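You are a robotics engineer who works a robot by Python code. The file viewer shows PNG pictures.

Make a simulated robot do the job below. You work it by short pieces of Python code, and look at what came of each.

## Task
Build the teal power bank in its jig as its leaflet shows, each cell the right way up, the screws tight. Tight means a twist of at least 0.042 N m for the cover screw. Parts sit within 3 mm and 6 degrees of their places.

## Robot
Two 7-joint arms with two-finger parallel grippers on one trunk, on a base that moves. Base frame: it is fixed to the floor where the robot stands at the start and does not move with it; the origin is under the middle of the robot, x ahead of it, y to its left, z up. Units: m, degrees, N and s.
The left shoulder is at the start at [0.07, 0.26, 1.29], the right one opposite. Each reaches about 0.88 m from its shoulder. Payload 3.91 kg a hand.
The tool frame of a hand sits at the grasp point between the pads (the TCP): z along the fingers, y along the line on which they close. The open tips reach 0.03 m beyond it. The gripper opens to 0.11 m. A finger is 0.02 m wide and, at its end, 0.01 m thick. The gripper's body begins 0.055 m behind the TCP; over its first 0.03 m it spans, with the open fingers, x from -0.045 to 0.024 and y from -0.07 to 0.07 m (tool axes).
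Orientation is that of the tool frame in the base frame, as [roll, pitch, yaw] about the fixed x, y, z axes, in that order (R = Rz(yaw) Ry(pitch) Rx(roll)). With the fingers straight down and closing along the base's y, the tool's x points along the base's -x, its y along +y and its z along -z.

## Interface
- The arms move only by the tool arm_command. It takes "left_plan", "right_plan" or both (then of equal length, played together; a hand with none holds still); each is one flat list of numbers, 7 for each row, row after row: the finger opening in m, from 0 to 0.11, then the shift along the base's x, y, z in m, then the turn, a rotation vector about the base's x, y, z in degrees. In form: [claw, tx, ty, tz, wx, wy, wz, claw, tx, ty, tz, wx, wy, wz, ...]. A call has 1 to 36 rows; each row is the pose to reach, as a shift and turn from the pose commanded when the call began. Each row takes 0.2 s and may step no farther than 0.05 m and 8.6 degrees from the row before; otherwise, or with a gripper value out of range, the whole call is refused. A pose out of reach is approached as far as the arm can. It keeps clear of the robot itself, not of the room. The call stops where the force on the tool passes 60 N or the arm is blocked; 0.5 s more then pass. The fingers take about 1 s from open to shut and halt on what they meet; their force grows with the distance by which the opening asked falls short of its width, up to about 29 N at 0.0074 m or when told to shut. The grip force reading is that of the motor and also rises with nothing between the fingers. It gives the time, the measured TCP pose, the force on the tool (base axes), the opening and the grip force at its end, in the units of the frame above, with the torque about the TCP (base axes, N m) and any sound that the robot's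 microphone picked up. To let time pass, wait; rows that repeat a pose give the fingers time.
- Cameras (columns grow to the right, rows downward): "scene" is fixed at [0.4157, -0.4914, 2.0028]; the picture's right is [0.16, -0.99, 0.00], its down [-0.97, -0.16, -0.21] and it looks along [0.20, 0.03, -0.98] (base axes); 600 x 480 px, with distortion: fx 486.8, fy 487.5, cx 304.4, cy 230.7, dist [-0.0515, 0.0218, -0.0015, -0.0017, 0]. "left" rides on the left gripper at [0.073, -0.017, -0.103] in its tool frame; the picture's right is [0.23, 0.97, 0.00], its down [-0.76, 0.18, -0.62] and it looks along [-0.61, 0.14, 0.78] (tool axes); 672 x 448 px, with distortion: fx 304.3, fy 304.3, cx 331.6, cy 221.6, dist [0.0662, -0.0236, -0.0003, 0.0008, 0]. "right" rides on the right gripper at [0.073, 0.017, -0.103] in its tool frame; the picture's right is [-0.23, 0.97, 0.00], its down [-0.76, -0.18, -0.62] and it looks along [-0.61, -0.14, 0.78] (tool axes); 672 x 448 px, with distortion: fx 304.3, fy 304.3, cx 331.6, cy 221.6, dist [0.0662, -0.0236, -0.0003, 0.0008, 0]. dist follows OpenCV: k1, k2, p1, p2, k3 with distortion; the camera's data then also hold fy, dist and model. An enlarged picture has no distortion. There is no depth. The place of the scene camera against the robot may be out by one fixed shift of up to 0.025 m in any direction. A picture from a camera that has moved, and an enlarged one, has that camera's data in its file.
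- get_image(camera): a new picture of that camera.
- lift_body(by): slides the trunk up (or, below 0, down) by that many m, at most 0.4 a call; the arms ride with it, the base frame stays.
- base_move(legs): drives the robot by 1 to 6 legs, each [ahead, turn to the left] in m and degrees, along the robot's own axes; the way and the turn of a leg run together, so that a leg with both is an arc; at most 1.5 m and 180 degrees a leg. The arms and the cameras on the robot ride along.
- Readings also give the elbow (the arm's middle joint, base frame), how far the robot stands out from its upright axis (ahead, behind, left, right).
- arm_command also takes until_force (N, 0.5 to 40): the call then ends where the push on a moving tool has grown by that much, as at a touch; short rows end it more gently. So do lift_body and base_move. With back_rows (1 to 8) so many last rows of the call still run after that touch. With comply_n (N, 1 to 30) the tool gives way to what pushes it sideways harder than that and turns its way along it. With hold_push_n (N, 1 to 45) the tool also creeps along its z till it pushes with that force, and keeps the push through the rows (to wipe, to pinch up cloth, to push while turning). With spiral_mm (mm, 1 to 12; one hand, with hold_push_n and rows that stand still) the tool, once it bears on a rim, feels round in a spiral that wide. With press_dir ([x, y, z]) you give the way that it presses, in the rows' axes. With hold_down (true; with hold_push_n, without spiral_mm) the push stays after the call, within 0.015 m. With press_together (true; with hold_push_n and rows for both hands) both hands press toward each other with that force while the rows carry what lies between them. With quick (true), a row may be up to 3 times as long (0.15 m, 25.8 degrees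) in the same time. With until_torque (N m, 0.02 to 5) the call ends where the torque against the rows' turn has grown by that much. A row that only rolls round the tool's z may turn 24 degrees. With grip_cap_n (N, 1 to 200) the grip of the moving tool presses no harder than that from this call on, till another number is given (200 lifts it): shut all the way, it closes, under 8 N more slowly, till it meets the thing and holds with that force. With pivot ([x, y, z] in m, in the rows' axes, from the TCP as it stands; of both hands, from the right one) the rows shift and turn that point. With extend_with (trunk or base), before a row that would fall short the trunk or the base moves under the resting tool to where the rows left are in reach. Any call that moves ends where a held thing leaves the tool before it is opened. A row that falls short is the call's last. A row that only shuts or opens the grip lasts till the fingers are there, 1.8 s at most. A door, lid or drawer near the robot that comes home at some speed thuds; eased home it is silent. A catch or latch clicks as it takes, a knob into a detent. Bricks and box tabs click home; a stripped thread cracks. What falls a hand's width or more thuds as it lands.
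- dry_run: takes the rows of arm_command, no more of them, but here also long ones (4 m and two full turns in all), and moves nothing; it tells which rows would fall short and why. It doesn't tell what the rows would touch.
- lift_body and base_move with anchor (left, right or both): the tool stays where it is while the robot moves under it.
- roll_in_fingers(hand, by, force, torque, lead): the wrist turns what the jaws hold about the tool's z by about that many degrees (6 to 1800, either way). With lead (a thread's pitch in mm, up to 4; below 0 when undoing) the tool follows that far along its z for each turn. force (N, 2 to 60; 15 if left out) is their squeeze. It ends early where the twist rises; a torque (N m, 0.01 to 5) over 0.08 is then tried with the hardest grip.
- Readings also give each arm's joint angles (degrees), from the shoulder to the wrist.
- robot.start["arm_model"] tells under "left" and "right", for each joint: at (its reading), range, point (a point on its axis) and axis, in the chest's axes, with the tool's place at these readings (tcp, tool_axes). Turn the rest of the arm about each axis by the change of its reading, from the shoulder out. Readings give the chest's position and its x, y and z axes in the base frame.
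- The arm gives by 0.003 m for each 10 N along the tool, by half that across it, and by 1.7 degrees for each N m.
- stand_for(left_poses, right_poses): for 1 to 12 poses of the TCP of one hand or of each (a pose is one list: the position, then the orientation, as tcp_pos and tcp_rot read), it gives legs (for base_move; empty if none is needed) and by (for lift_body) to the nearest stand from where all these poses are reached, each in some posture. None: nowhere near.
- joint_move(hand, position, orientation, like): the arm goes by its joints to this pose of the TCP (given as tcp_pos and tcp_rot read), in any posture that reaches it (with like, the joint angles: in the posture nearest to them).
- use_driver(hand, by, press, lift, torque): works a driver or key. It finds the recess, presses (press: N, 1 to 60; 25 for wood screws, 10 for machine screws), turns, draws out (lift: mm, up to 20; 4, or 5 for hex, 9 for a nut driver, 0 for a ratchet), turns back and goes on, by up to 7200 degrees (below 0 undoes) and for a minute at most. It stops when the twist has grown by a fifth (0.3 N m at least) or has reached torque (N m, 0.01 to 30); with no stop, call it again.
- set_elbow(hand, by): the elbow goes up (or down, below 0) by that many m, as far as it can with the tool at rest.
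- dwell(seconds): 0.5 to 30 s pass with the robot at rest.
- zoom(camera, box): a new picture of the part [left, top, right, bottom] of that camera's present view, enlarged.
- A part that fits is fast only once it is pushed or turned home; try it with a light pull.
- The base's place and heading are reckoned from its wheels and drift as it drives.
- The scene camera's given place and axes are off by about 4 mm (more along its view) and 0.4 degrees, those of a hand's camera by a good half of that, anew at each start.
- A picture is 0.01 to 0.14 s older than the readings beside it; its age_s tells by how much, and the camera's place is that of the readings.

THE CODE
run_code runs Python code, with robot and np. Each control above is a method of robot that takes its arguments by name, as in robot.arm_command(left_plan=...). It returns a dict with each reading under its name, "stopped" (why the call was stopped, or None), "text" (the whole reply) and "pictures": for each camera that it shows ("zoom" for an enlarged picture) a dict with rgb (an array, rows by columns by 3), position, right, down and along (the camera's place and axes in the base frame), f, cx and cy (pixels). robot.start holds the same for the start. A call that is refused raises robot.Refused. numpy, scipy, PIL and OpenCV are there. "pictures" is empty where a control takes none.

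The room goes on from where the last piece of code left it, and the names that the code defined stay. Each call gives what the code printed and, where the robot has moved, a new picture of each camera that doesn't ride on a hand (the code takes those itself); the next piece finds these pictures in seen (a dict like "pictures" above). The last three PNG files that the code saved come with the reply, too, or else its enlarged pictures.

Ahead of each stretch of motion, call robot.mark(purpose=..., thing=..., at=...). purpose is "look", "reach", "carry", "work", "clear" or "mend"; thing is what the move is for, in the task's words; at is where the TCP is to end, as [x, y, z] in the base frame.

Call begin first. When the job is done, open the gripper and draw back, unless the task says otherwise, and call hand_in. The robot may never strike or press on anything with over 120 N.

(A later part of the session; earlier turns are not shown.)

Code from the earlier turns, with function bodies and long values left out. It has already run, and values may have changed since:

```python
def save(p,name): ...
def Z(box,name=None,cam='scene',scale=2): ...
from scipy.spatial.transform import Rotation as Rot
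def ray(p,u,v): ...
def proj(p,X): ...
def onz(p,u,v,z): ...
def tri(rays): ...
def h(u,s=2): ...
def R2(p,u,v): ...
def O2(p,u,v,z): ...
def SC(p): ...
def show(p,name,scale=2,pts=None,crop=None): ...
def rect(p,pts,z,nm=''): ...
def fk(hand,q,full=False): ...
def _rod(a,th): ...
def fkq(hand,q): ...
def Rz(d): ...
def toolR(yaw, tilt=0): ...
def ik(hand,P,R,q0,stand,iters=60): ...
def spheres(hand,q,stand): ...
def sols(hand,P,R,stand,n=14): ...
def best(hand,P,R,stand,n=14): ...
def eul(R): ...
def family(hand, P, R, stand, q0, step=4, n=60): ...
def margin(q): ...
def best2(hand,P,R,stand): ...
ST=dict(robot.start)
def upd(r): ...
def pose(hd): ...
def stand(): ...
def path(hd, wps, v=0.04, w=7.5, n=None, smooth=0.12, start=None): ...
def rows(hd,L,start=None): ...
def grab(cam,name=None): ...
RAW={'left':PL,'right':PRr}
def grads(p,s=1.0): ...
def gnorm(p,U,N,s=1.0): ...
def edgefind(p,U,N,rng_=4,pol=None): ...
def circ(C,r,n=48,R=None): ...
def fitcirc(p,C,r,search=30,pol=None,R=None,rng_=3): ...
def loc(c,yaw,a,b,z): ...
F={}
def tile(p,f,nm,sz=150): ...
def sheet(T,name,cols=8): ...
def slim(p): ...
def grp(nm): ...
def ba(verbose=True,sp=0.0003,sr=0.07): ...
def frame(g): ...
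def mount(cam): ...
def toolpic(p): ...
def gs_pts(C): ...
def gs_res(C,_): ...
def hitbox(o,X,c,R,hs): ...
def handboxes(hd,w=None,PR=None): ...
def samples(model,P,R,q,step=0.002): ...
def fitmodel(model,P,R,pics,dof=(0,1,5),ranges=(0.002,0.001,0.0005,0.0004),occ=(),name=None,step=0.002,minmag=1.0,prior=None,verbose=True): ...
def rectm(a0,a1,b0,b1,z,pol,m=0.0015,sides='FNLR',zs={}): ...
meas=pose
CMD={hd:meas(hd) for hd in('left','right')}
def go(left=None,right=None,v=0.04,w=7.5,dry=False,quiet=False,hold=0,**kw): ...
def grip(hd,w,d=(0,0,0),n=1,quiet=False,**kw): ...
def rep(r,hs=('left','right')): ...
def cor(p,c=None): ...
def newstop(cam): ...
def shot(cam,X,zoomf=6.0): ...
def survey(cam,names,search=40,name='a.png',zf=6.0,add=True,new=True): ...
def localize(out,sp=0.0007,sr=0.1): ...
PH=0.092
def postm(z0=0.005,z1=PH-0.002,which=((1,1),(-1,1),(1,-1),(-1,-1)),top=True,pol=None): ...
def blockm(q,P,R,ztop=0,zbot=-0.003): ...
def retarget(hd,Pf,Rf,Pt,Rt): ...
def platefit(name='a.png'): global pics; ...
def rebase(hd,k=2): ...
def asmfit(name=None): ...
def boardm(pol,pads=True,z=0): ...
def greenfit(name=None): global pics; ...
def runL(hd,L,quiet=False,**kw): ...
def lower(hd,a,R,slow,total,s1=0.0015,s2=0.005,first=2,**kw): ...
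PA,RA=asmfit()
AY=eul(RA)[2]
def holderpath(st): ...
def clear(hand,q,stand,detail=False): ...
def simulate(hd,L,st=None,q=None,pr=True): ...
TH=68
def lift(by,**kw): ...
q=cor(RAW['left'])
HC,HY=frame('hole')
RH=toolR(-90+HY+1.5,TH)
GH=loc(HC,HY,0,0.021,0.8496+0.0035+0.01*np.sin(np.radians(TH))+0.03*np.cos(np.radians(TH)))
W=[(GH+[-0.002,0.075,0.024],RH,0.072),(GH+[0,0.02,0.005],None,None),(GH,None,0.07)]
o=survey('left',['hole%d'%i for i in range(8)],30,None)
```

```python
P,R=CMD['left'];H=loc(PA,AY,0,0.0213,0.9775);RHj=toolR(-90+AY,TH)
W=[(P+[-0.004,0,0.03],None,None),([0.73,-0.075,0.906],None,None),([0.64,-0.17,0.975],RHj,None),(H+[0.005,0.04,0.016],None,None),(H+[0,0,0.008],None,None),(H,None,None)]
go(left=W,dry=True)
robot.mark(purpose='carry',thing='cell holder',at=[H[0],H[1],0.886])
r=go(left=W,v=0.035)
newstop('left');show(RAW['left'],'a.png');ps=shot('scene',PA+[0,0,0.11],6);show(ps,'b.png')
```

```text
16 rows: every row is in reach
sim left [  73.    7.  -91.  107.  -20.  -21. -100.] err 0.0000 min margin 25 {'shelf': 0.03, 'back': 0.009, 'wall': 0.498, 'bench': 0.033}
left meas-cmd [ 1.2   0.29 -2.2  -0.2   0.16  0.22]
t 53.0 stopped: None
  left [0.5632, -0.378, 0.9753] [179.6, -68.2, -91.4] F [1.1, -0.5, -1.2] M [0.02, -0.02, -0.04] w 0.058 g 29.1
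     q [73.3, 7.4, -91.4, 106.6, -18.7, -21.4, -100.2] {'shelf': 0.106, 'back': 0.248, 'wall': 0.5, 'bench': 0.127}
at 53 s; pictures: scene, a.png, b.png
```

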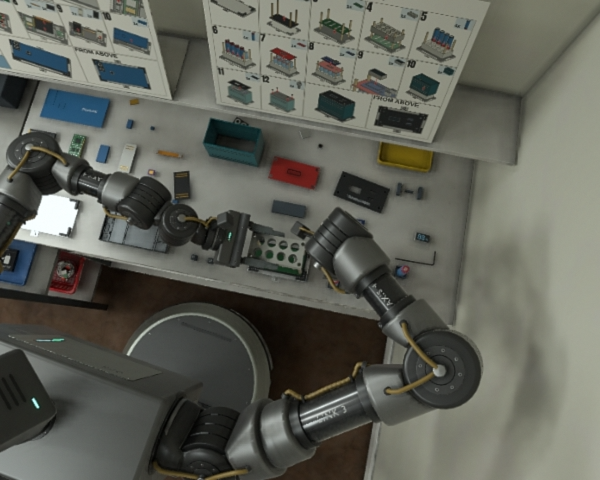

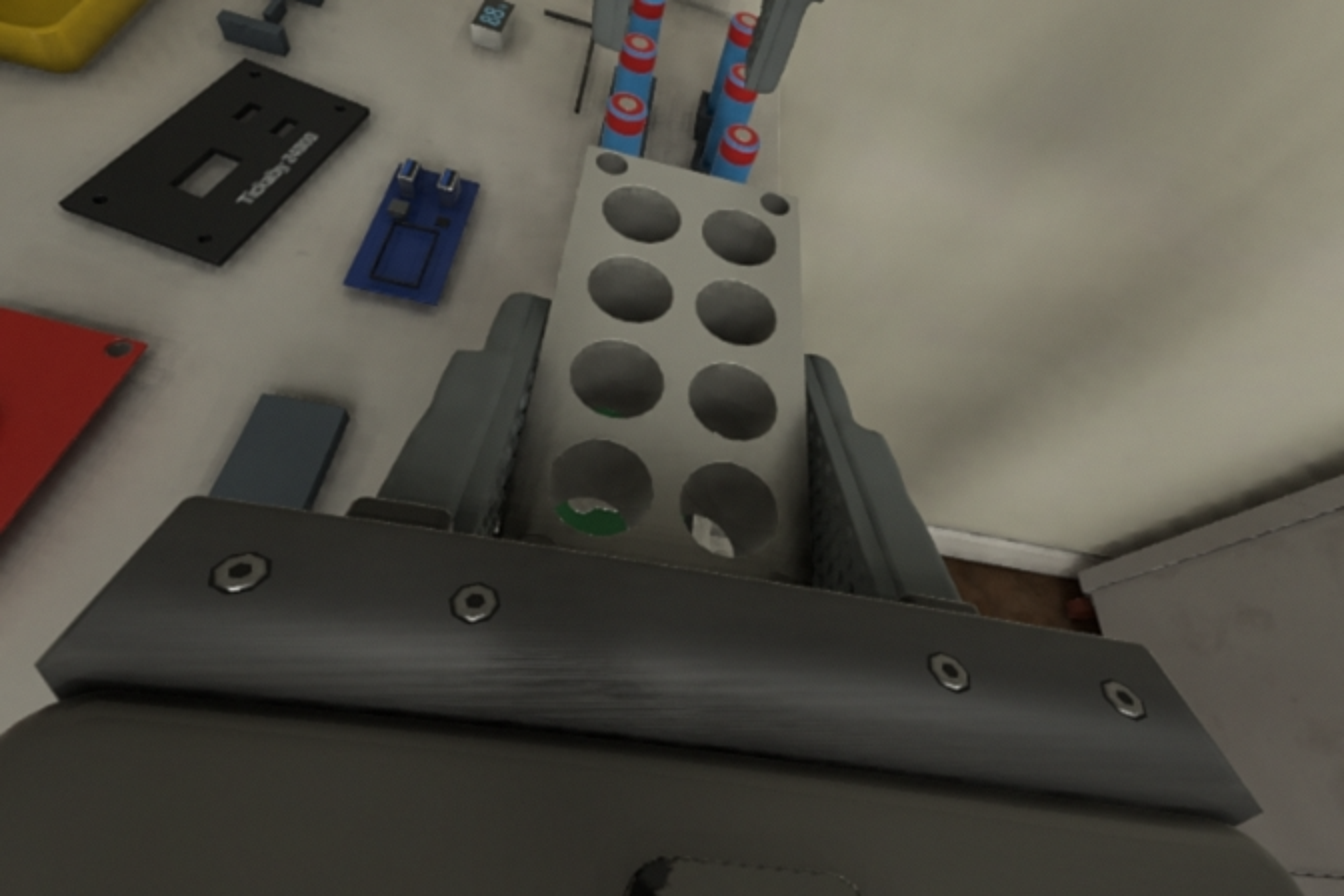

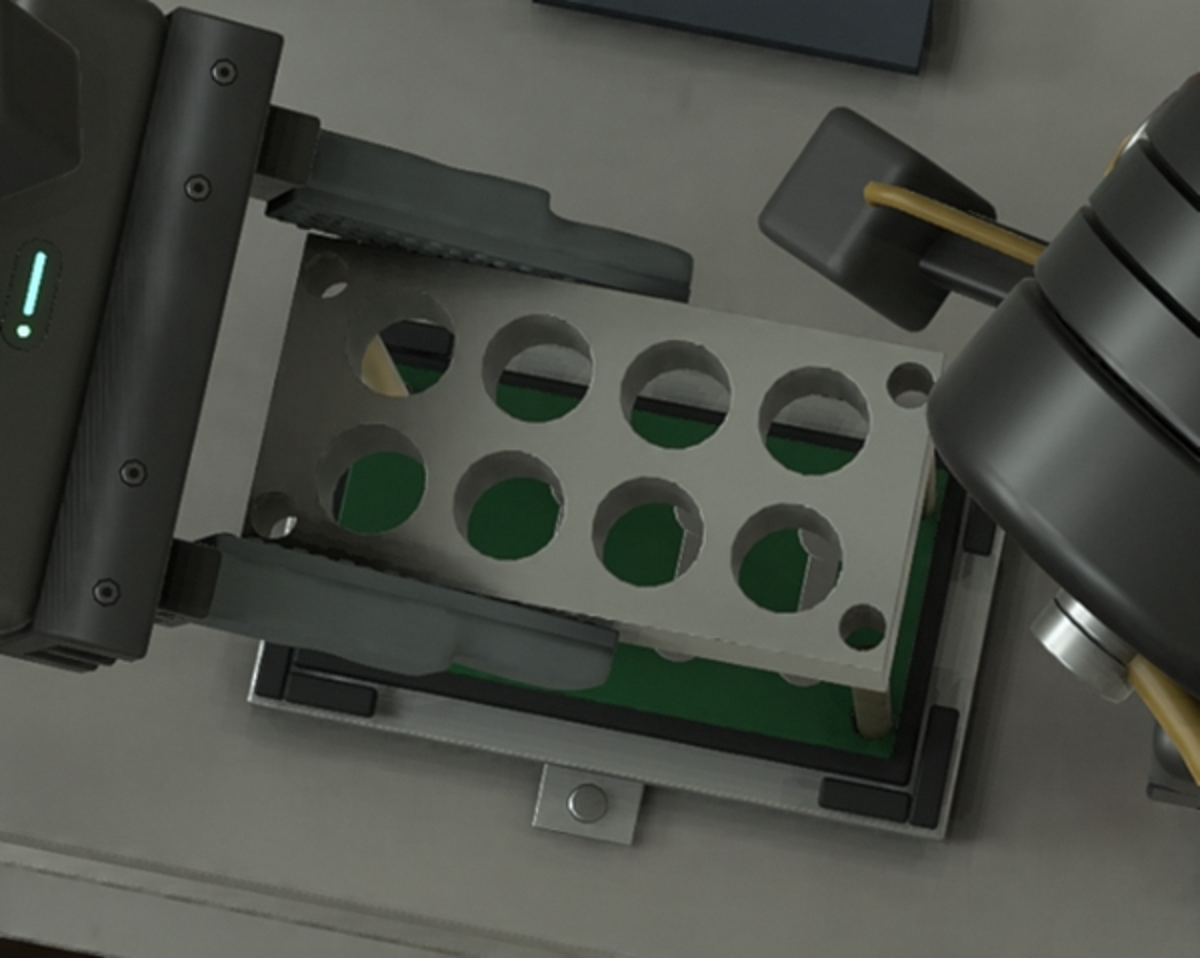

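```python
holdm=[('circ',(a*.0125,b*.025,0),0.00975,(1,1,1)) for a in(1,-1) for b in(1.5,.5,-.5,-1.5)]+[('circ',(a*.022,-.053,0),0.0042,(1,1,1)) for a in(1,-1)]
def holderfit(name=None,name2=None):
    o=survey('left',['cell0','cell1','cell4','cell5','ch0','ch3','ch1','ch2'],25,None)
    if len(o)>1: localize(o)
    P,R=meas('left');Rp=R@toolR(-90,TH).T;Pp=P+Rp@[0,-0.0213,0.004]
    pics=[shot('left',Pp+Rp@np.array(x),3) for x in [(0,-0.03,0),(0,0.02,0)]]
    Ph,Rh=fitmodel(holdm,Pp,Rp,pics,dof=range(6),ranges=(0.002,0.001,0.0005,0.0003),occ=handboxes('left')[:1],name=name)
    ps=shot('scene',PA+[0,0,0.11],6)
    Ps,Rs=fitmodel(holdm[1:4]+holdm[5:],Ph,Rh,[ps],ranges=(0.001,0.0006,0.0006),name=name2)
    print('bottom offset: hand',Ph+Rh@[0,0,-0.028]-PA-[0,0,PH],'scene',Ps+Rs@[0,0,-0.028]-PA-[0,0,PH],'AY',AY)
    return Ph,Rh,Ps,Rs
Ph,Rh,Ps,Rs=holderfit('a.png','b.png')
```

```text
left stop 19 cell1(10,1) cell5(10,1) ch0(14,3) ch3(13,2) ch1(9,2) ch2(9,2)
stop 19 mm [-1.13 -0.3  -0.09] deg [-0.028 -0.087  0.013] cost 2.4
fit [ 0.5624 -0.3988  0.9811] rpy [-0.02  0.1  -1.62] n 335 med 0.040 mm sd [0.05 0.16 0.2  0.12 0.13 0.06] 
   per edge {0: 0.06, 1: 0.01, 2: 0.03, 3: 0.01, 4: 0.05, 5: 0.02, 6: 0.03, 7: 0.02, 8: -0.08, 9: -0.06}
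fit [ 0.5628 -0.399   0.9811] rpy [-0.02  0.1  -1.71] n 220 med 0.048 mm sd [0.04 0.03 0.07] 
   per edge {0: -0.02, 1: 0.01, 2: 0.0, 3: 0.01, 4: 0.02, 5: 0.01, 6: -0.1, 7: -0.1}
bottom offset: hand [0.0011 0.0007 0.0051] scene [0.0015 0.0006 0.0051] AY -1.9915825835020773
at 53 s; pictures: a.png, b.png
```

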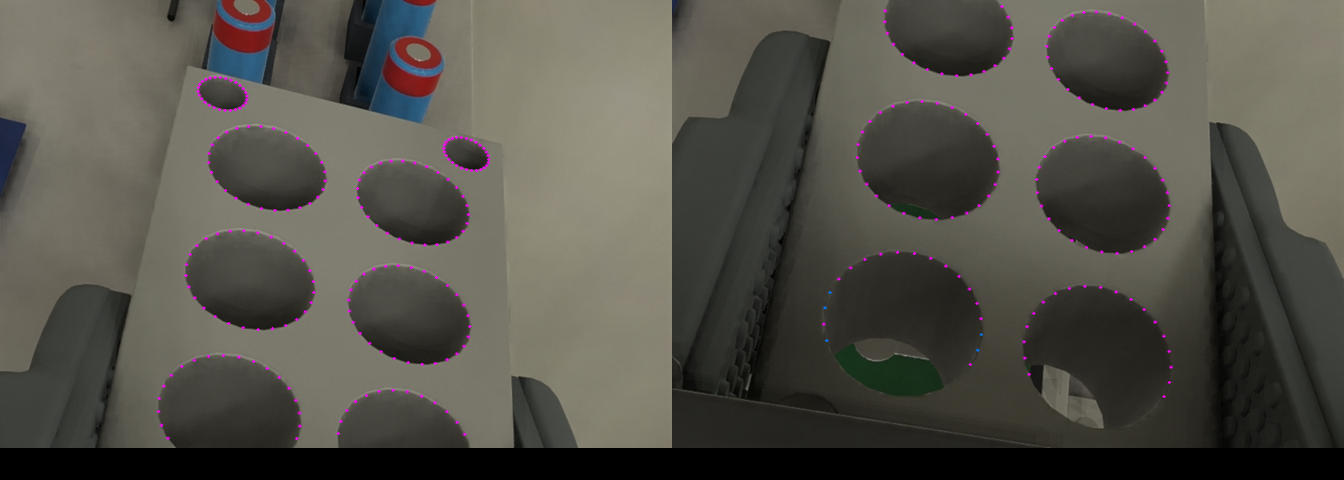

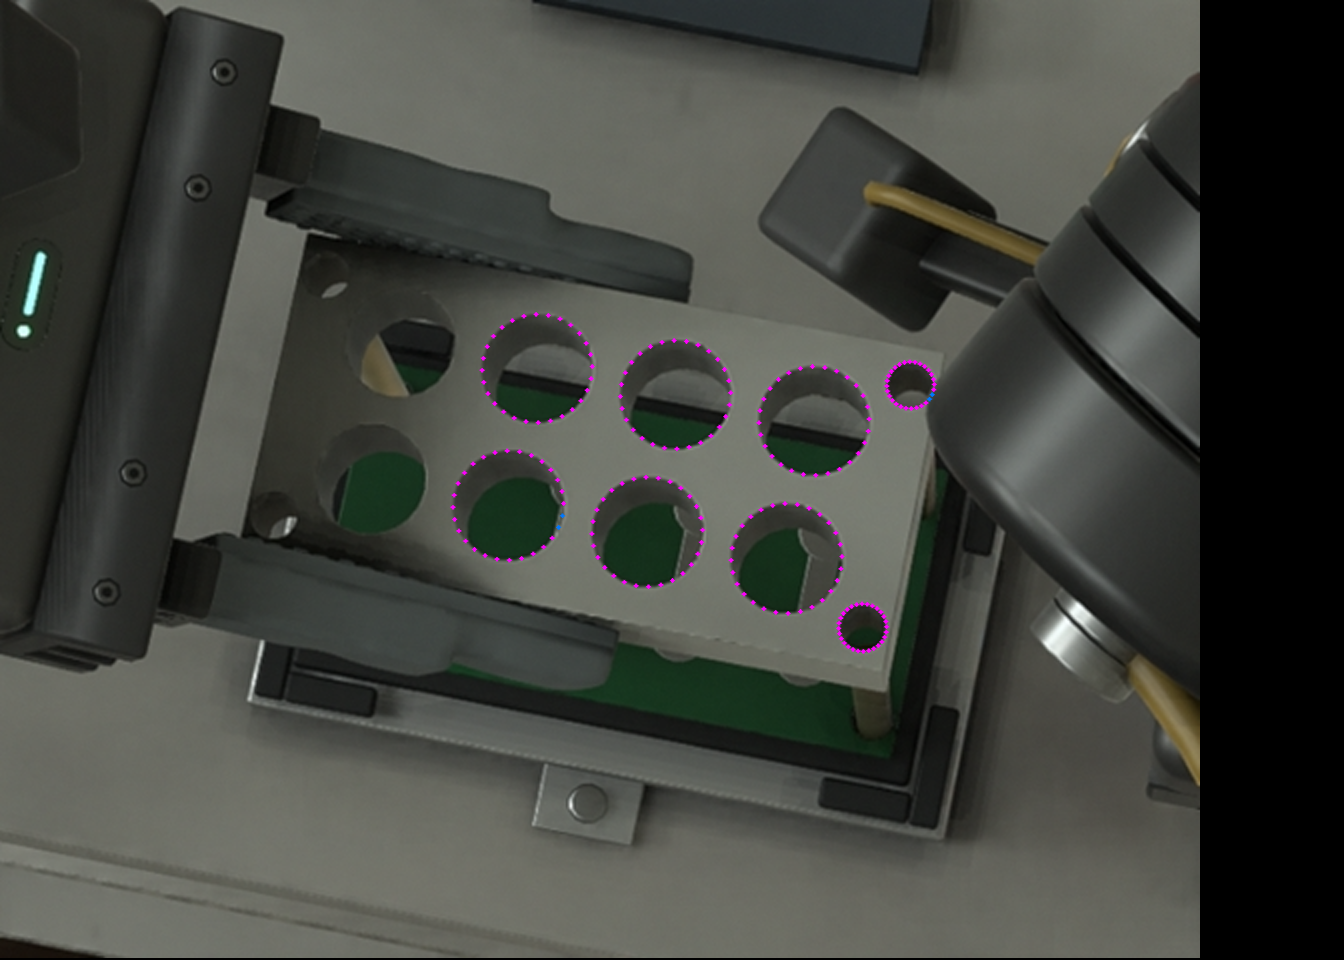

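```python
a,Ra=retarget('left',Ps,Rs,[PA[0],PA[1],Ps[2]-0.003],RA)
r=go(left=[(a,Ra,None)],v=0.002)
Ph,Rh,Ps,Rs=holderfit()
```

```text
left meas-cmd [ 1.05 -0.73 -0.01 -0.21  0.22  0.39]
t 54.0 stopped: None
  left [0.5616, -0.3796, 0.9745] [179.7, -68.2, -91.6] F [0.4, 0.1, 0.0] M [-0.02, -0.02, -0.04] w 0.058 g 28.9
     q [72.9, 7.3, -91.6, 106.5, -18.4, -21.6, -100.7] {'shelf': 0.107, 'back': 0.249, 'wall': 0.499, 'bench': 0.123}
left stop 20 cell1(1,2) cell5(2,3) ch0(-7,3) ch3(-5,4) ch1(-5,1) ch2(-4,1)
stop 20 mm [-0.51 -0.92  1.02] deg [-0.001  0.066  0.008] cost 3.0
fit [ 0.561  -0.3996  0.9782] rpy [-0.02  0.09 -1.75] n 330 med 0.039 mm sd [0.05 0.16 0.2  0.12 0.14 0.06] 
   per edge {0: 0.08, 1: 0.01, 2: 0.03, 3: 0.01, 4: 0.05, 5: 0.02, 6: 0.03, 7: 0.02, 8: -0.08, 9: -0.06}
fit [ 0.5614 -0.4001  0.9782] rpy [-0.02  0.09 -1.75] n 218 med 0.054 mm sd [0.04 0.03 0.07] 
   per edge {0: 0.0, 1: 0.01, 2: -0.0, 3: 0.01, 4: 0.01, 5: -0.0, 6: -0.11, 7: -0.11}
bottom offset: hand [-0.0003 -0.      0.0022] scene [ 0.0001 -0.0005  0.0022] AY -1.9915825835020773
at 54 s; pictures: scene, 249_zoom.png, 250_zoom.png, 251_zoom.png
```

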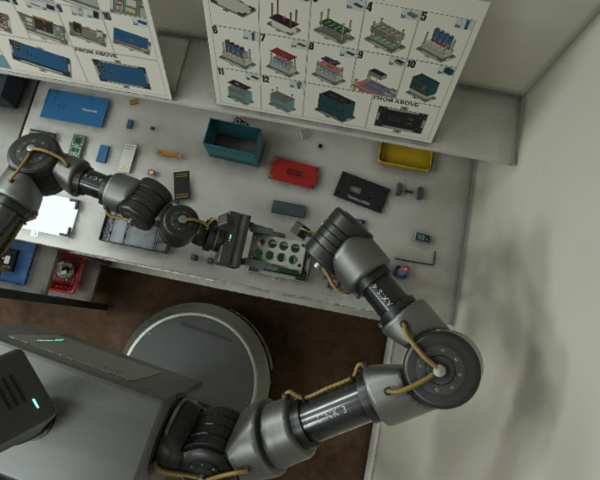

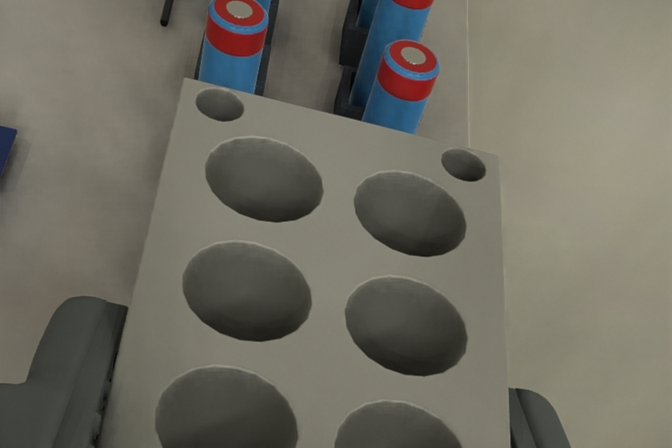

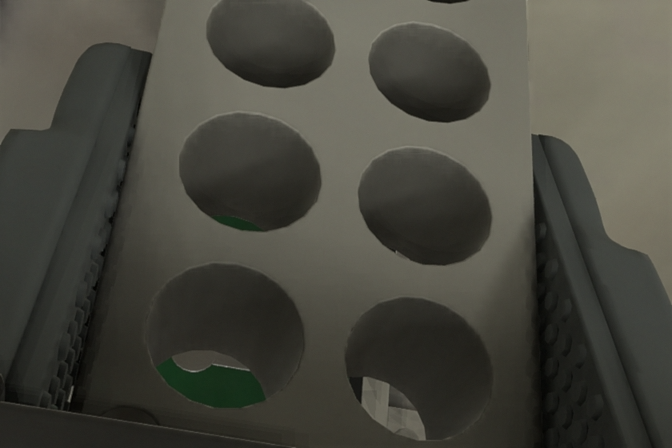

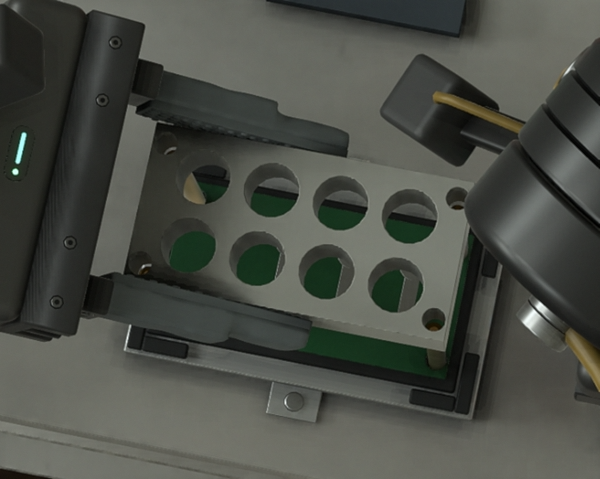

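```python
P,R=CMD['left']
r=lower('left',P+[0.00005,0.0003,-0.0005],Rz(-0.15)@R,0.0045,0.090,first=1,until_force=5)
newstop('left');show(RAW['left'],'a.png');ps=shot('scene',PA+[0,0,0.05],6);show(ps,'b.png')
```

```text
t 59.1 stopped: stopped in row 22 (left hand): the force on the tool changed by as much as was asked; the commanded pose now lies on the row's line, as far along as the tool got
  left [0.5614, -0.3798, 0.8846] [179.8, -68.1, -92.1] F [-0.4, 0.0, 1.5] M [0.06, -0.04, 0.02] w 0.058 g 29.4
     q [64.1, 7.0, -97.5, 98.6, -9.7, -16.8, -112.8] {'shelf': 0.148, 'back': 0.273, 'wall': 0.497, 'bench': 0.036}
at 59 s; pictures: scene, a.png, b.png
```

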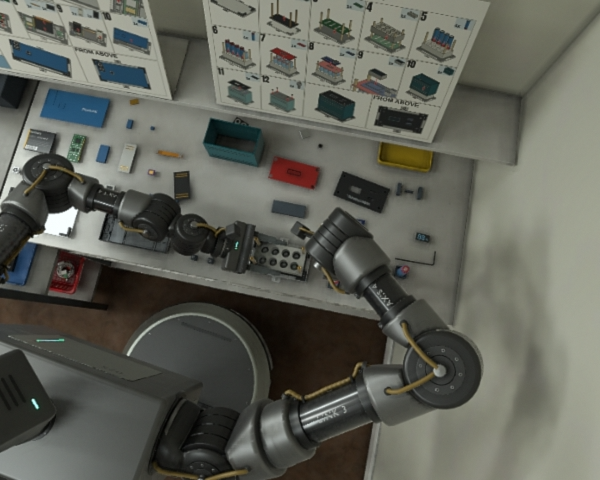

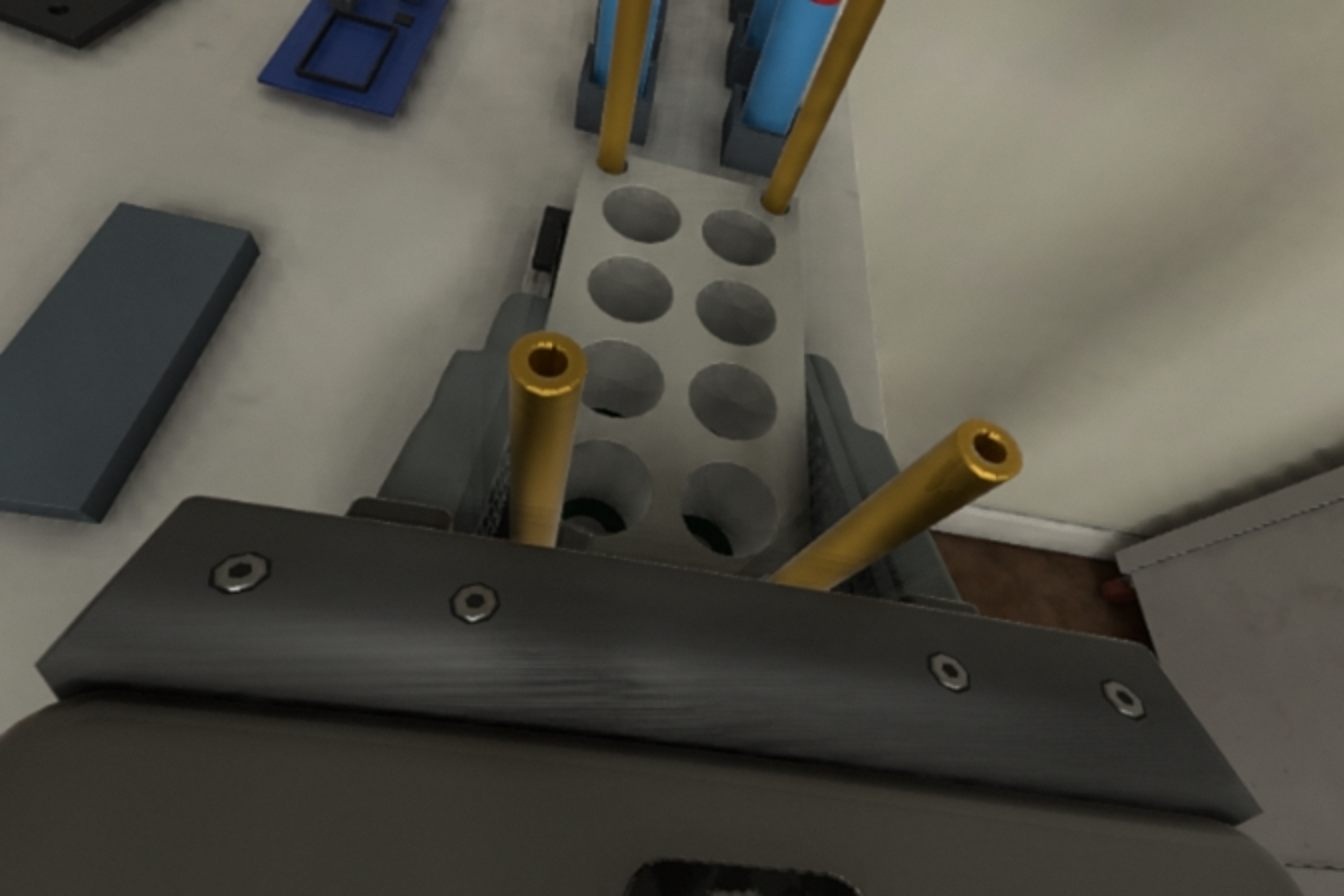

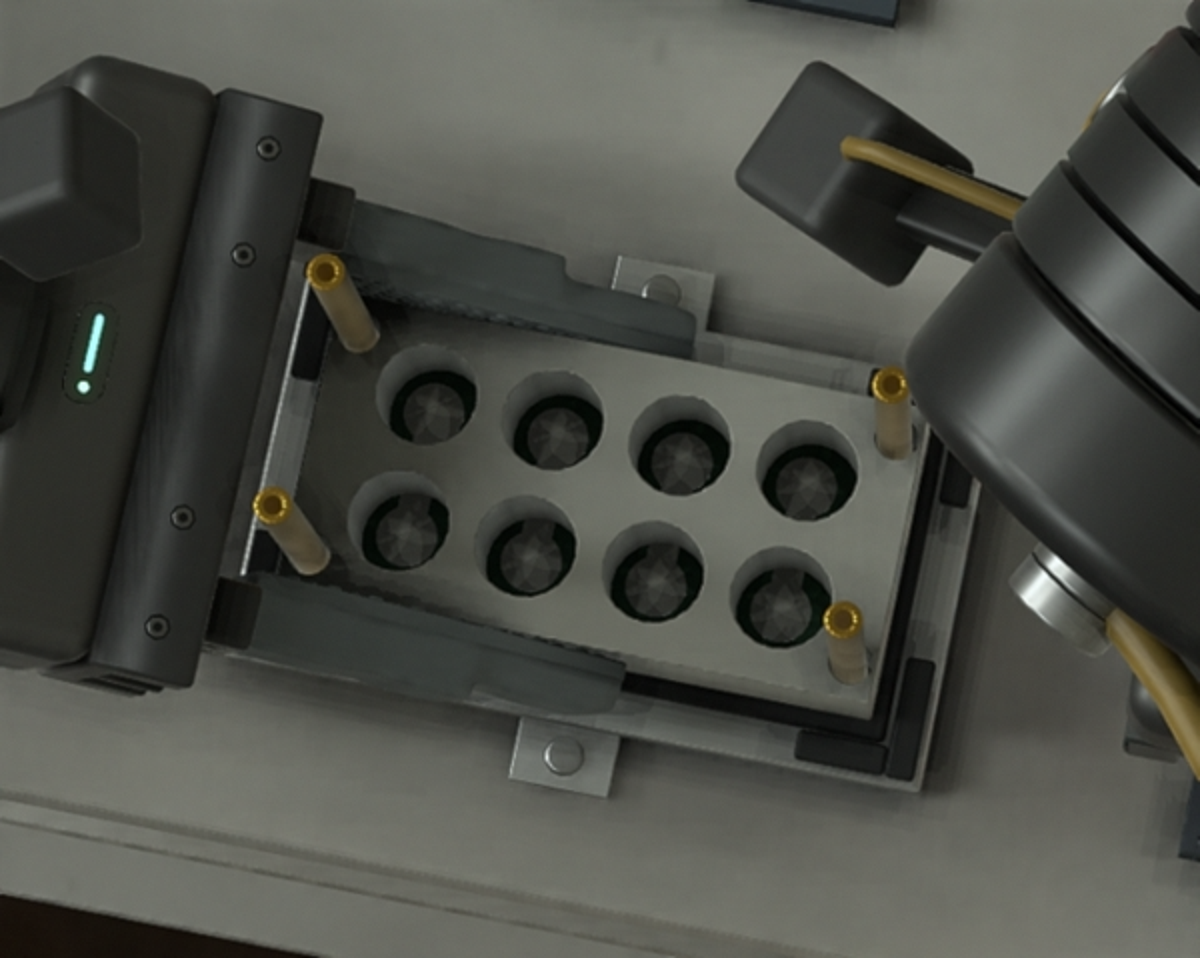

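```python
e=ba(False,0.0007,0.1)
CP=[F['cell%d'%i][0].copy() for i in range(8)];print(np.array(CP))
HO=np.array([0.55,-0.465,1.07]);AZ=-62
def leftHO(up=True,back=0.0,az=None):
    az=AZ if az is None else az
    R=toolR(az,90);P=HO-R[:,2]*(0.015+back)
    return P,(R if up else R@Rot.from_euler('z',180,degrees=True).as_matrix())
for dz in (0.10,0.15,0.2):
    st=stand()[:3]+(stand()[3]+dz,);print('chest',st[3])
    P,R=CMD['left'];ql=simulate('left',path('left',[(P+[0,0.02,0.04],None,None),(leftHO(True,0.17)[0]-[0,0,dz],leftHO()[1],None)],start=CMD['left']))
    simulate('left',path('left',[(*leftHO(),None)],start=leftHO(True,0.17)),st,ql)
    s=(CMD['right'][0]+[0,0,dz],CMD['right'][1]);qr=None
    for i in [4,0,5,1,6,2,7,3]:
        Ws=[(CP[i]+[0,0,0.06],toolR(88),None),(CP[i]+[0,0,0.015],None,None),(CP[i]+[0,0,0.06],None,None)]+([(HO+[0,0,0.075],None,None)] if i in(4,0,5,1) else [])+[([0.574,-0.40,1.04],None,None),([0.574,-0.40,0.945],None,None),([0.574,-0.40,1.0],None,None)]
        qr=simulate('right',path('right',Ws,start=s),st,qr,pr=i in(4,1,7,3));s=(np.array([0.574,-0.40,1.0]),toolR(88))
```

```text
[[ 0.5808 -0.5356  0.9148]
 [ 0.579  -0.5855  0.9149]
 [ 0.5773 -0.6354  0.9149]
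 [ 0.5756 -0.6853  0.9149]
 [ 0.5258 -0.5337  0.9148]
 [ 0.5241 -0.5837  0.9148]
 [ 0.5224 -0.6335  0.9148]
 [ 0.5207 -0.6834  0.9148]]
chest 1.2835
sim left [  54.   -2. -128.  125.   84.  -40. -172.] err 0.0231 min margin 0 {'shelf': 0.133, 'back': 0.264, 'wall': 0.502, 'bench': -0.038}
sim left [  66.  -14. -119.   94.   54.  -49. -131.] err 0.0190 min margin 0 {'shelf': 0.161, 'back': 0.307, 'wall': 0.405, 'bench': 0.124}
sim right [ 107.   31. -120.  122.  -65.    1.  -99.] err 0.0000 min margin 10 {'shelf': 0.151, 'back': 0.297, 'wall': 0.07, 'bench': 0.152}
sim right [ 107.   31. -120.  122.  -64.    1.  -99.] err 0.0000 min margin 11 {'shelf': 0.146, 'back': 0.286, 'wall': 0.073, 'bench': 0.149}
sim right [ 107.   31. -120.  122.  -65.    1.  -99.] err 0.0000 min margin 14 {'shelf': 0.151, 'back': 0.297, 'wall': 0.028, 'bench': 0.154}
sim right [ 106.   31. -119.  122.  -65.    1. -100.] err 0.0000 min margin 14 {'shelf': 0.146, 'back': 0.287, 'wall': 0.051, 'bench': 0.154}
chest 1.3335
sim left [  48.   -1. -130.  120.   84.  -35. -172.] err 0.0061 min margin 0 {'shelf': 0.133, 'back': 0.264, 'wall': 0.502, 'bench': -0.035}
sim left [  59.  -14. -121.   88.   55.  -43. -131.] err 0.0021 min margin 0 {'shelf': 0.18, 'back': 0.326, 'wall': 0.405, 'bench': 0.13}
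sim right [ 100.   30. -122.  118.  -62.   -4. -102.] err 0.0000 min margin 10 {'shelf': 0.146, 'back': 0.292, 'wall': 0.072, 'bench': 0.15}
sim right [ 100.   30. -122.  118.  -62.   -4. -102.] err 0.0000 min margin 14 {'shelf': 0.146, 'back': 0.286, 'wall': 0.077, 'bench': 0.149}
sim right [ 100.   30. -122.  118.  -62.   -4. -102.] err 0.0000 min margin 12 {'shelf': 0.146, 'back': 0.292, 'wall': 0.032, 'bench': 0.154}
sim right [ 100.   30. -122.  118.  -62.   -4. -102.] err 0.0000 min margin 13 {'shelf': 0.146, 'back': 0.287, 'wall': 0.055, 'bench': 0.154}
chest 1.3835
sim left [  27.    9. -106.  114.   54.  -23. -172.] err 0.0000 min margin 0 {'shelf': 0.134, 'back': 0.265, 'wall': 0.502, 'bench': -0.029}
sim left [  36.   -9.  -98.   82.   39.  -23. -149.] err 0.0000 min margin 1 {'shelf': 0.229, 'back': 0.373, 'wall': 0.405, 'bench': 0.141}
sim right [  93.   29. -123.  114.  -60.   -9. -106.] err 0.0000 min margin 10 {'shelf': 0.142, 'back': 0.288, 'wall': 0.075, 'bench': 0.149}
sim right [  94.   28. -124.  114.  -59.   -9. -105.] err 0.0000 min margin 15 {'shelf': 0.142, 'back': 0.286, 'wall': 0.083, 'bench': 0.149}
sim right [  94.   29. -124.  114.  -59.   -9. -106.] err 0.0000 min margin 11 {'shelf': 0.142, 'back': 0.288, 'wall': 0.039, 'bench': 0.154}
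sim right [  94.   29. -124.  114.  -59.   -9. -106.] err 0.0000 min margin 12 {'shelf': 0.142, 'back': 0.287, 'wall': 0.062, 'bench': 0.154}
at 59 s; pictures: none, as the robot has not moved
```

```python
for dz in (0.08,0.13):
  for AZ in (-75,-85,-95):
    for HO in (np.array([0.55,-0.455,1.07]),):
        st=stand()[:3]+(stand()[3]+dz,);print('chest',st[3],AZ,HO)
        WAIT=np.array([0.475,-0.31,1.07]);P,R=CMD['left']
        ql=simulate('left',path('left',[(P+[0,0.02,0.07],None,None),(WAIT-[0,0,dz],leftHO()[1],None)],start=CMD['left']))
        ql=simulate('left',path('left',[(*leftHO(True,0.05),None),(*leftHO(),None)],start=(WAIT,leftHO()[1])),st,ql)
```

```text
chest 1.2635 -75 [ 0.55  -0.455  1.07 ]
sim left [  38.   12.  -92.  129.   28.  -40. -157.] err 0.0000 min margin 15 {'shelf': 0.116, 'back': 0.255, 'wall': 0.5, 'bench': -0.023}
sim left [  50.   -3.  -89.  101.   17.  -31. -137.] err 0.0000 min margin 16 {'shelf': 0.2, 'back': 0.332, 'wall': 0.431, 'bench': 0.062}
chest 1.2635 -85 [ 0.55  -0.455  1.07 ]
sim left [  48.   16.  -93.  127.   15.  -31. -140.] err 0.0000 min margin 17 {'shelf': 0.118, 'back': 0.256, 'wall': 0.5, 'bench': 0.021}
sim left [  56.   -0.  -90.   98.    8.  -20. -126.] err 0.0000 min margin 18 {'shelf': 0.163, 'back': 0.302, 'wall': 0.441, 'bench': 0.105}
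chest 1.2635 -95 [ 0.55  -0.455  1.07 ]
sim left [  54.   18.  -94.  124.    6.  -19. -129.] err 0.0000 min margin 20 {'shelf': 0.117, 'back': 0.255, 'wall': 0.5, 'bench': 0.043}
sim left [  60.    1.  -90.   94.    2.   -6. -120.] err 0.0000 min margin 22 {'shelf': 0.14, 'back': 0.284, 'wall': 0.443, 'bench': 0.138}
chest 1.3135 -75 [ 0.55  -0.455  1.07 ]
sim left [  36.   14.  -96.  123.   30.  -30. -158.] err 0.0000 min margin 14 {'shelf': 0.117, 'back': 0.256, 'wall': 0.5, 'bench': -0.032}
sim left [  46.   -2.  -92.   95.   20.  -24. -139.] err 0.0000 min margin 16 {'shelf': 0.206, 'back': 0.349, 'wall': 0.431, 'bench': 0.101}
chest 1.3135 -85 [ 0.55  -0.455  1.07 ]
sim left [  44.   17.  -97.  121.   18.  -23. -144.] err 0.0000 min margin 23 {'shelf': 0.12, 'back': 0.257, 'wall': 0.5, 'bench': 0.002}
sim left [  52.   -0.  -92.   93.   11.  -14. -130.] err 0.0000 min margin 23 {'shelf': 0.177, 'back': 0.32, 'wall': 0.441, 'bench': 0.135}
chest 1.3135 -95 [ 0.55  -0.455  1.07 ]
sim left [  50.   18.  -97.  118.   10.  -13. -134.] err 0.0000 min margin 26 {'shelf': 0.119, 'back': 0.256, 'wall': 0.5, 'bench': 0.022}
sim left [  56.    0.  -93.   88.    5.   -1. -124.] err 0.0000 min margin 23 {'shelf': 0.155, 'back': 0.301, 'wall': 0.443, 'bench': 0.153}
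at 59 s; pictures: none, as the robot has not moved
```

```python
AZ=-92;HO=np.array([0.555,-0.46,1.07]);WAIT=np.array([0.48,-0.285,1.07]);RV=toolR(88)
robot.mark(purpose='clear',thing='cell holder',at=[0.561,-0.355,1.03])
grip('left',0.072,(0,0.001,0.0005),n=1,quiet=True)
P,R=CMD['left'];go(left=[(P+[0,0.025,0.012],None,None)],quiet=True)
lift(0.13)
LW=[(WAIT,leftHO()[1],0.04)];RW=[(CP[4]+[0,0,0.06],RV,0.034)]
go(left=LW,right=RW,dry=True)
robot.mark(purpose='reach',thing='cell',at=list(CP[4]+[0,0,0.015]))
r=go(left=LW,right=RW,v=0.035)
o=survey('right',['cell%d'%i for i in range(8)],30,None);localize(o);show(RAW['right'],'a.png')
ps=shot('scene',PA+[0,0,0.05],6);show(ps,'b.png')
```

```text
chest [0.1732, -0.1115, 1.3117]
t 62.9 stopped: None
  left [0.5628, -0.3546, 1.0285] [179.8, -68.1, -92.1] F [0.0, -0.3, 0.1] M [0.02, 0.0, 0.03] w 0.0718 g 0.1
     q [65.4, 11.0, -96.9, 104.0, -10.8, -18.0, -111.7] {'shelf': 0.12, 'back': 0.266, 'wall': 0.522, 'bench': 0.178}
  right [0.5653, -0.5283, 1.1309] [179.6, 0.5, 88.2] F [0.7, 0.4, -0.3] M [0.0, -0.02, 0.02] w 0.0399 g 0.1
     q [123.3, 49.3, -121.5, 120.2, -75.0, 15.0, -120.3] {'shelf': 0.157, 'back': 0.303, 'wall': 0.086, 'bench': 0.333}
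6 rows: every row is in reach
sim left [  48.   22.  -98.  122.   12.  -15. -137.] err 0.0000 min margin 22 {'shelf': 0.123, 'back': 0.269, 'wall': 0.531, 'bench': 0.149}
sim right [ 103.   52. -128.  121.  -63.   -7. -122.] err 0.0000 min margin 10 {'shelf': 0.159, 'back': 0.305, 'wall': 0.069, 'bench': 0.178}
left meas-cmd [ 4.6 -1.2  4.1  0.  -0.1  0.4]
right meas-cmd [-0.85  0.63  1.26 -0.51 -0.18  0.2 ]
t 65.0 stopped: None
  left [0.4846, -0.2862, 1.0741] [-92.5, -89.9, -179.1] F [0.0, -0.5, 0.1] M [0.0, 0.02, 0.01] w 0.0447 g 0.0
     q [48.3, 22.0, -96.2, 122.4, 11.3, -15.5, -136.4] {'shelf': 0.187, 'back': 0.33, 'wall': 0.598, 'bench': 0.152}
  right [0.525, -0.5331, 0.9761] [179.8, 0.5, 88.2] F [0.7, 0.4, 0.1] M [-0.01, -0.03, -0.01] w 0.0337 g 0.1
     q [101.9, 52.7, -124.5, 121.8, -65.2, -7.0, -121.8] {'shelf': 0.196, 'back': 0.341, 'wall': 0.069, 'bench': 0.18}
right stop 22 cell0(-7,1) cell1(-5,0) cell4(-6,2) cell5(-4,1)
stop 22 mm [ 0.41 -0.1  -0.15] deg [0.006 0.016 0.07 ] cost 0.5
at 65 s; pictures: scene, a.png, b.png
```

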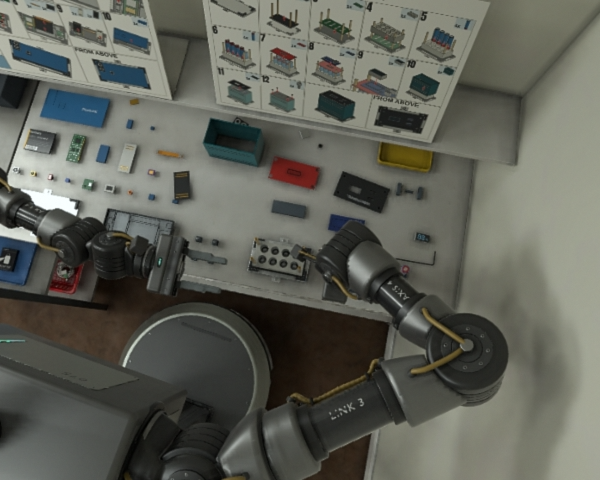

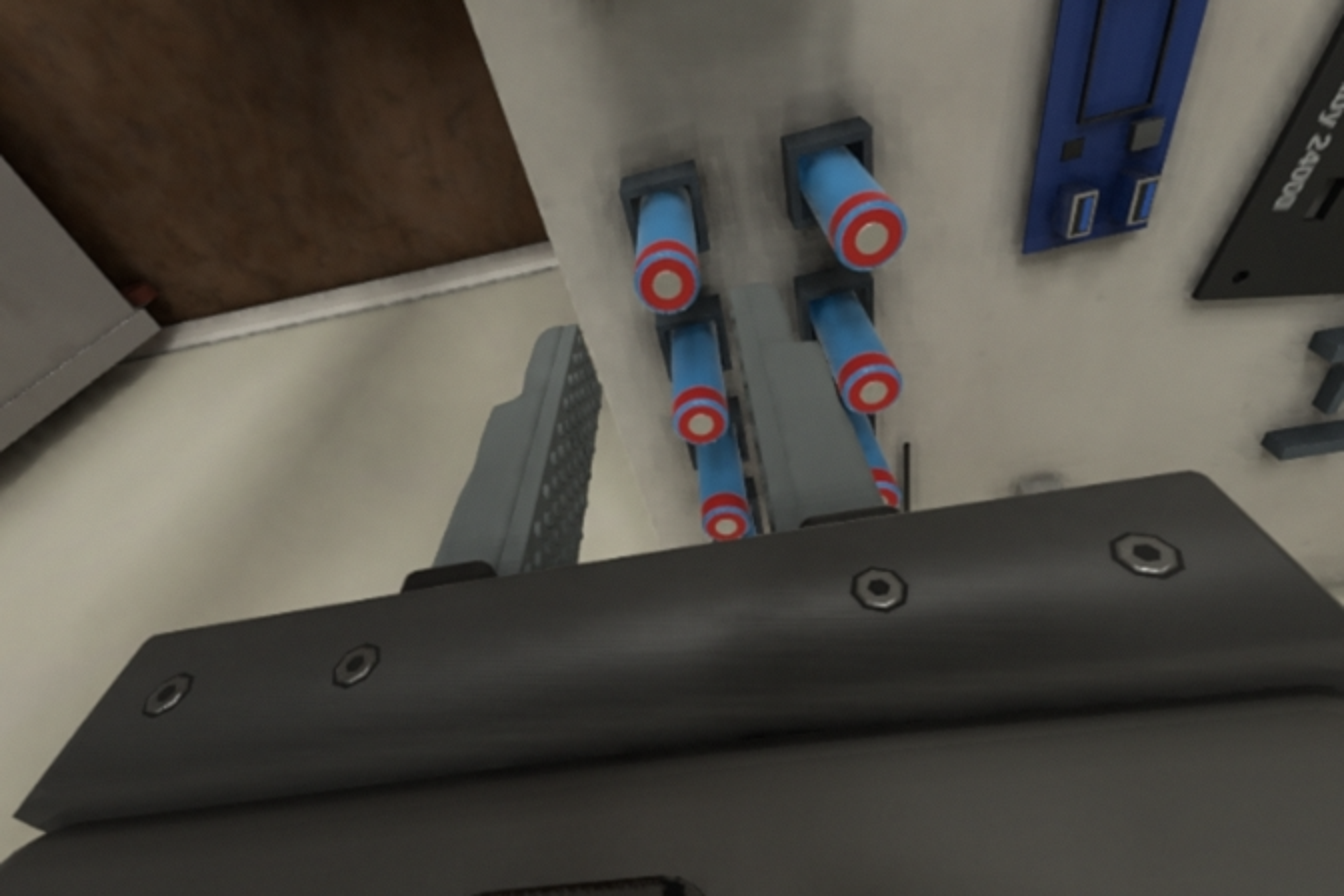

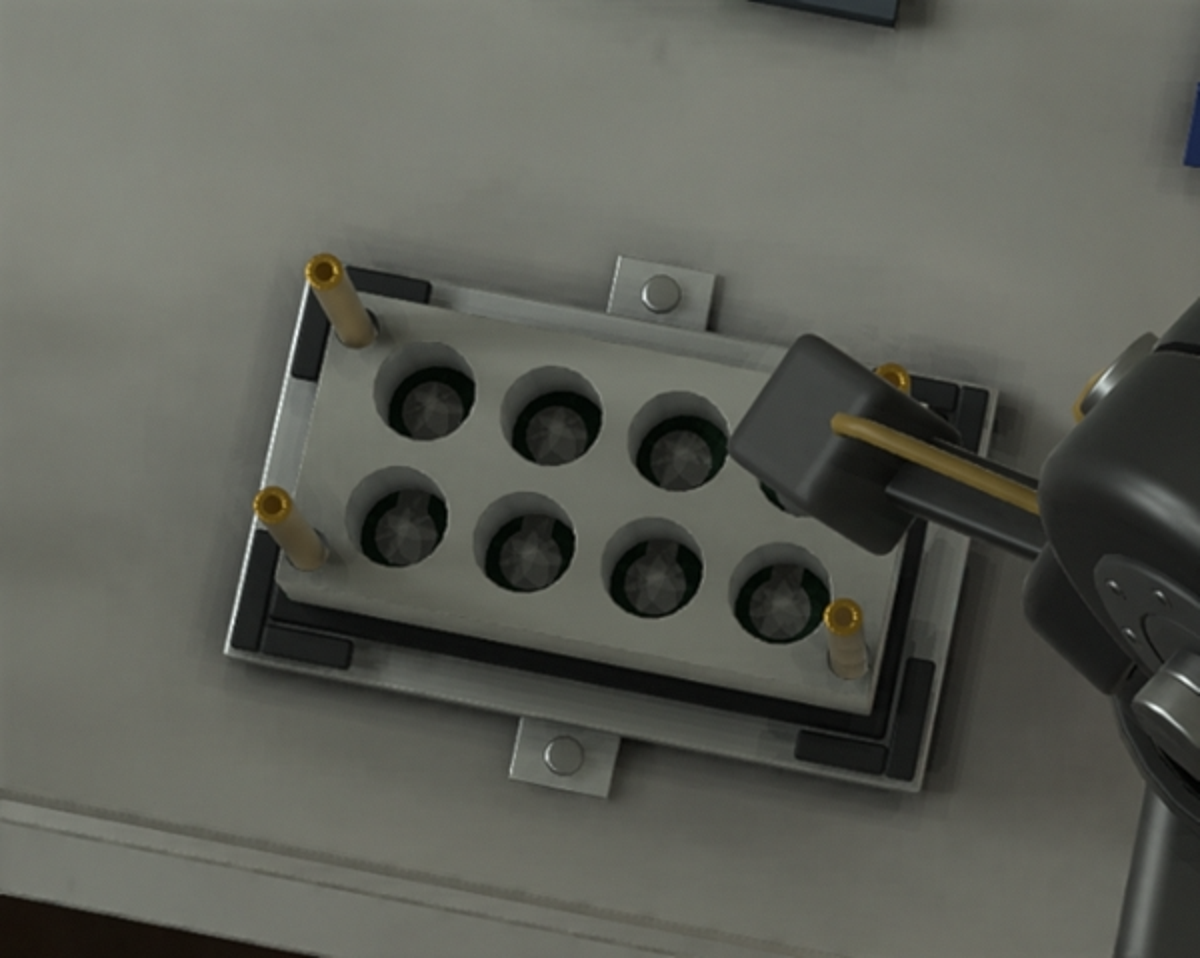

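```python
HP,HR=fitmodel([holdm[i] for i in(0,1,2,4,5,6,7)],[PA[0],PA[1],0.8898],RA,[ps],ranges=(0.001,0.0006,0.0006))
rebase('left',1);rebase('right',1)
def pickcell(i,dy=0.0,depth=0.015):
    G=CP[i]+[0,dy,0.03-depth]
    robot.mark(purpose='reach',thing='cell',at=list(G))
    go(right=[(G,RV,0.03)],v=0.025,quiet=True);r=grip('right',0.008,n=2)
pickcell(4)
def toHO(up=True):
    P=CMD['right'][0];Ht=HO+[0,0,0.0475]
    RW=[(P+[0,0,0.035],None,None),(np.array([0.6*Ht[0]+0.4*P[0],min(P[1]+0.02,Ht[1]-0.05),Ht[2]-0.05]),None,None),(Ht+[0,-0.02,0],None,None),(Ht,RV,None)]
    LW=[(leftHO(up,0.08)[0],leftHO(up)[1],0.04),(*leftHO(up),None)]
    robot.mark(purpose='carry',thing='cell',at=list(Ht))
    return go(left=LW,right=RW,v=0.03)
r=toHO()
newstop('left');newstop('right');show(RAW['left'],'a.png');show(RAW['right'],'b.png')
```

```text
fit [ 0.561  -0.3996  0.8898] rpy [ 0.    0.   -2.14] n 192 med 0.062 mm sd [0.04 0.04 0.07] 
   per edge {0: 0.0, 1: -0.0, 2: -0.03, 3: 0.04, 4: 0.02, 5: -0.0, 6: 0.02}
t 67.2 stopped: None
  right [0.5258, -0.5327, 0.9307] [180.0, 0.1, 88.1] F [-0.7, 0.3, 0.3] M [0.01, 0.01, -0.01] w 0.0172 g 26.3
     q [94.9, 51.7, -124.9, 117.3, -60.5, -10.9, -125.5] {'shelf': 0.192, 'back': 0.338, 'wall': 0.072, 'bench': 0.135}
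left meas-cmd [-2.52  0.01 -1.1  -0.   -0.   -0.2 ]
right meas-cmd [-1.1   0.6   0.9   0.5   0.08  0.2 ]
t 69.6 stopped: None
  left [0.553, -0.445, 1.0689] [179.5, -90.0, -91.7] F [0.4, 0.2, -0.6] M [0.0, 0.01, -0.03] w 0.0397 g 0.0
     q [54.7, -0.2, -92.2, 88.8, 6.3, -4.6, -125.4] {'shelf': 0.163, 'back': 0.308, 'wall': 0.441, 'bench': 0.161}
  right [0.5539, -0.4594, 1.1184] [-179.9, -0.5, 88.2] F [0.0, -0.2, -0.5] M [0.05, 0.03, 0.01] w 0.0172 g 26.5
     q [119.7, 42.1, -117.7, 127.0, -71.2, 13.4, -105.4] {'shelf': 0.168, 'back': 0.314, 'wall': 0.118, 'bench': 0.321}
at 70 s; pictures: scene, a.png, b.png
```

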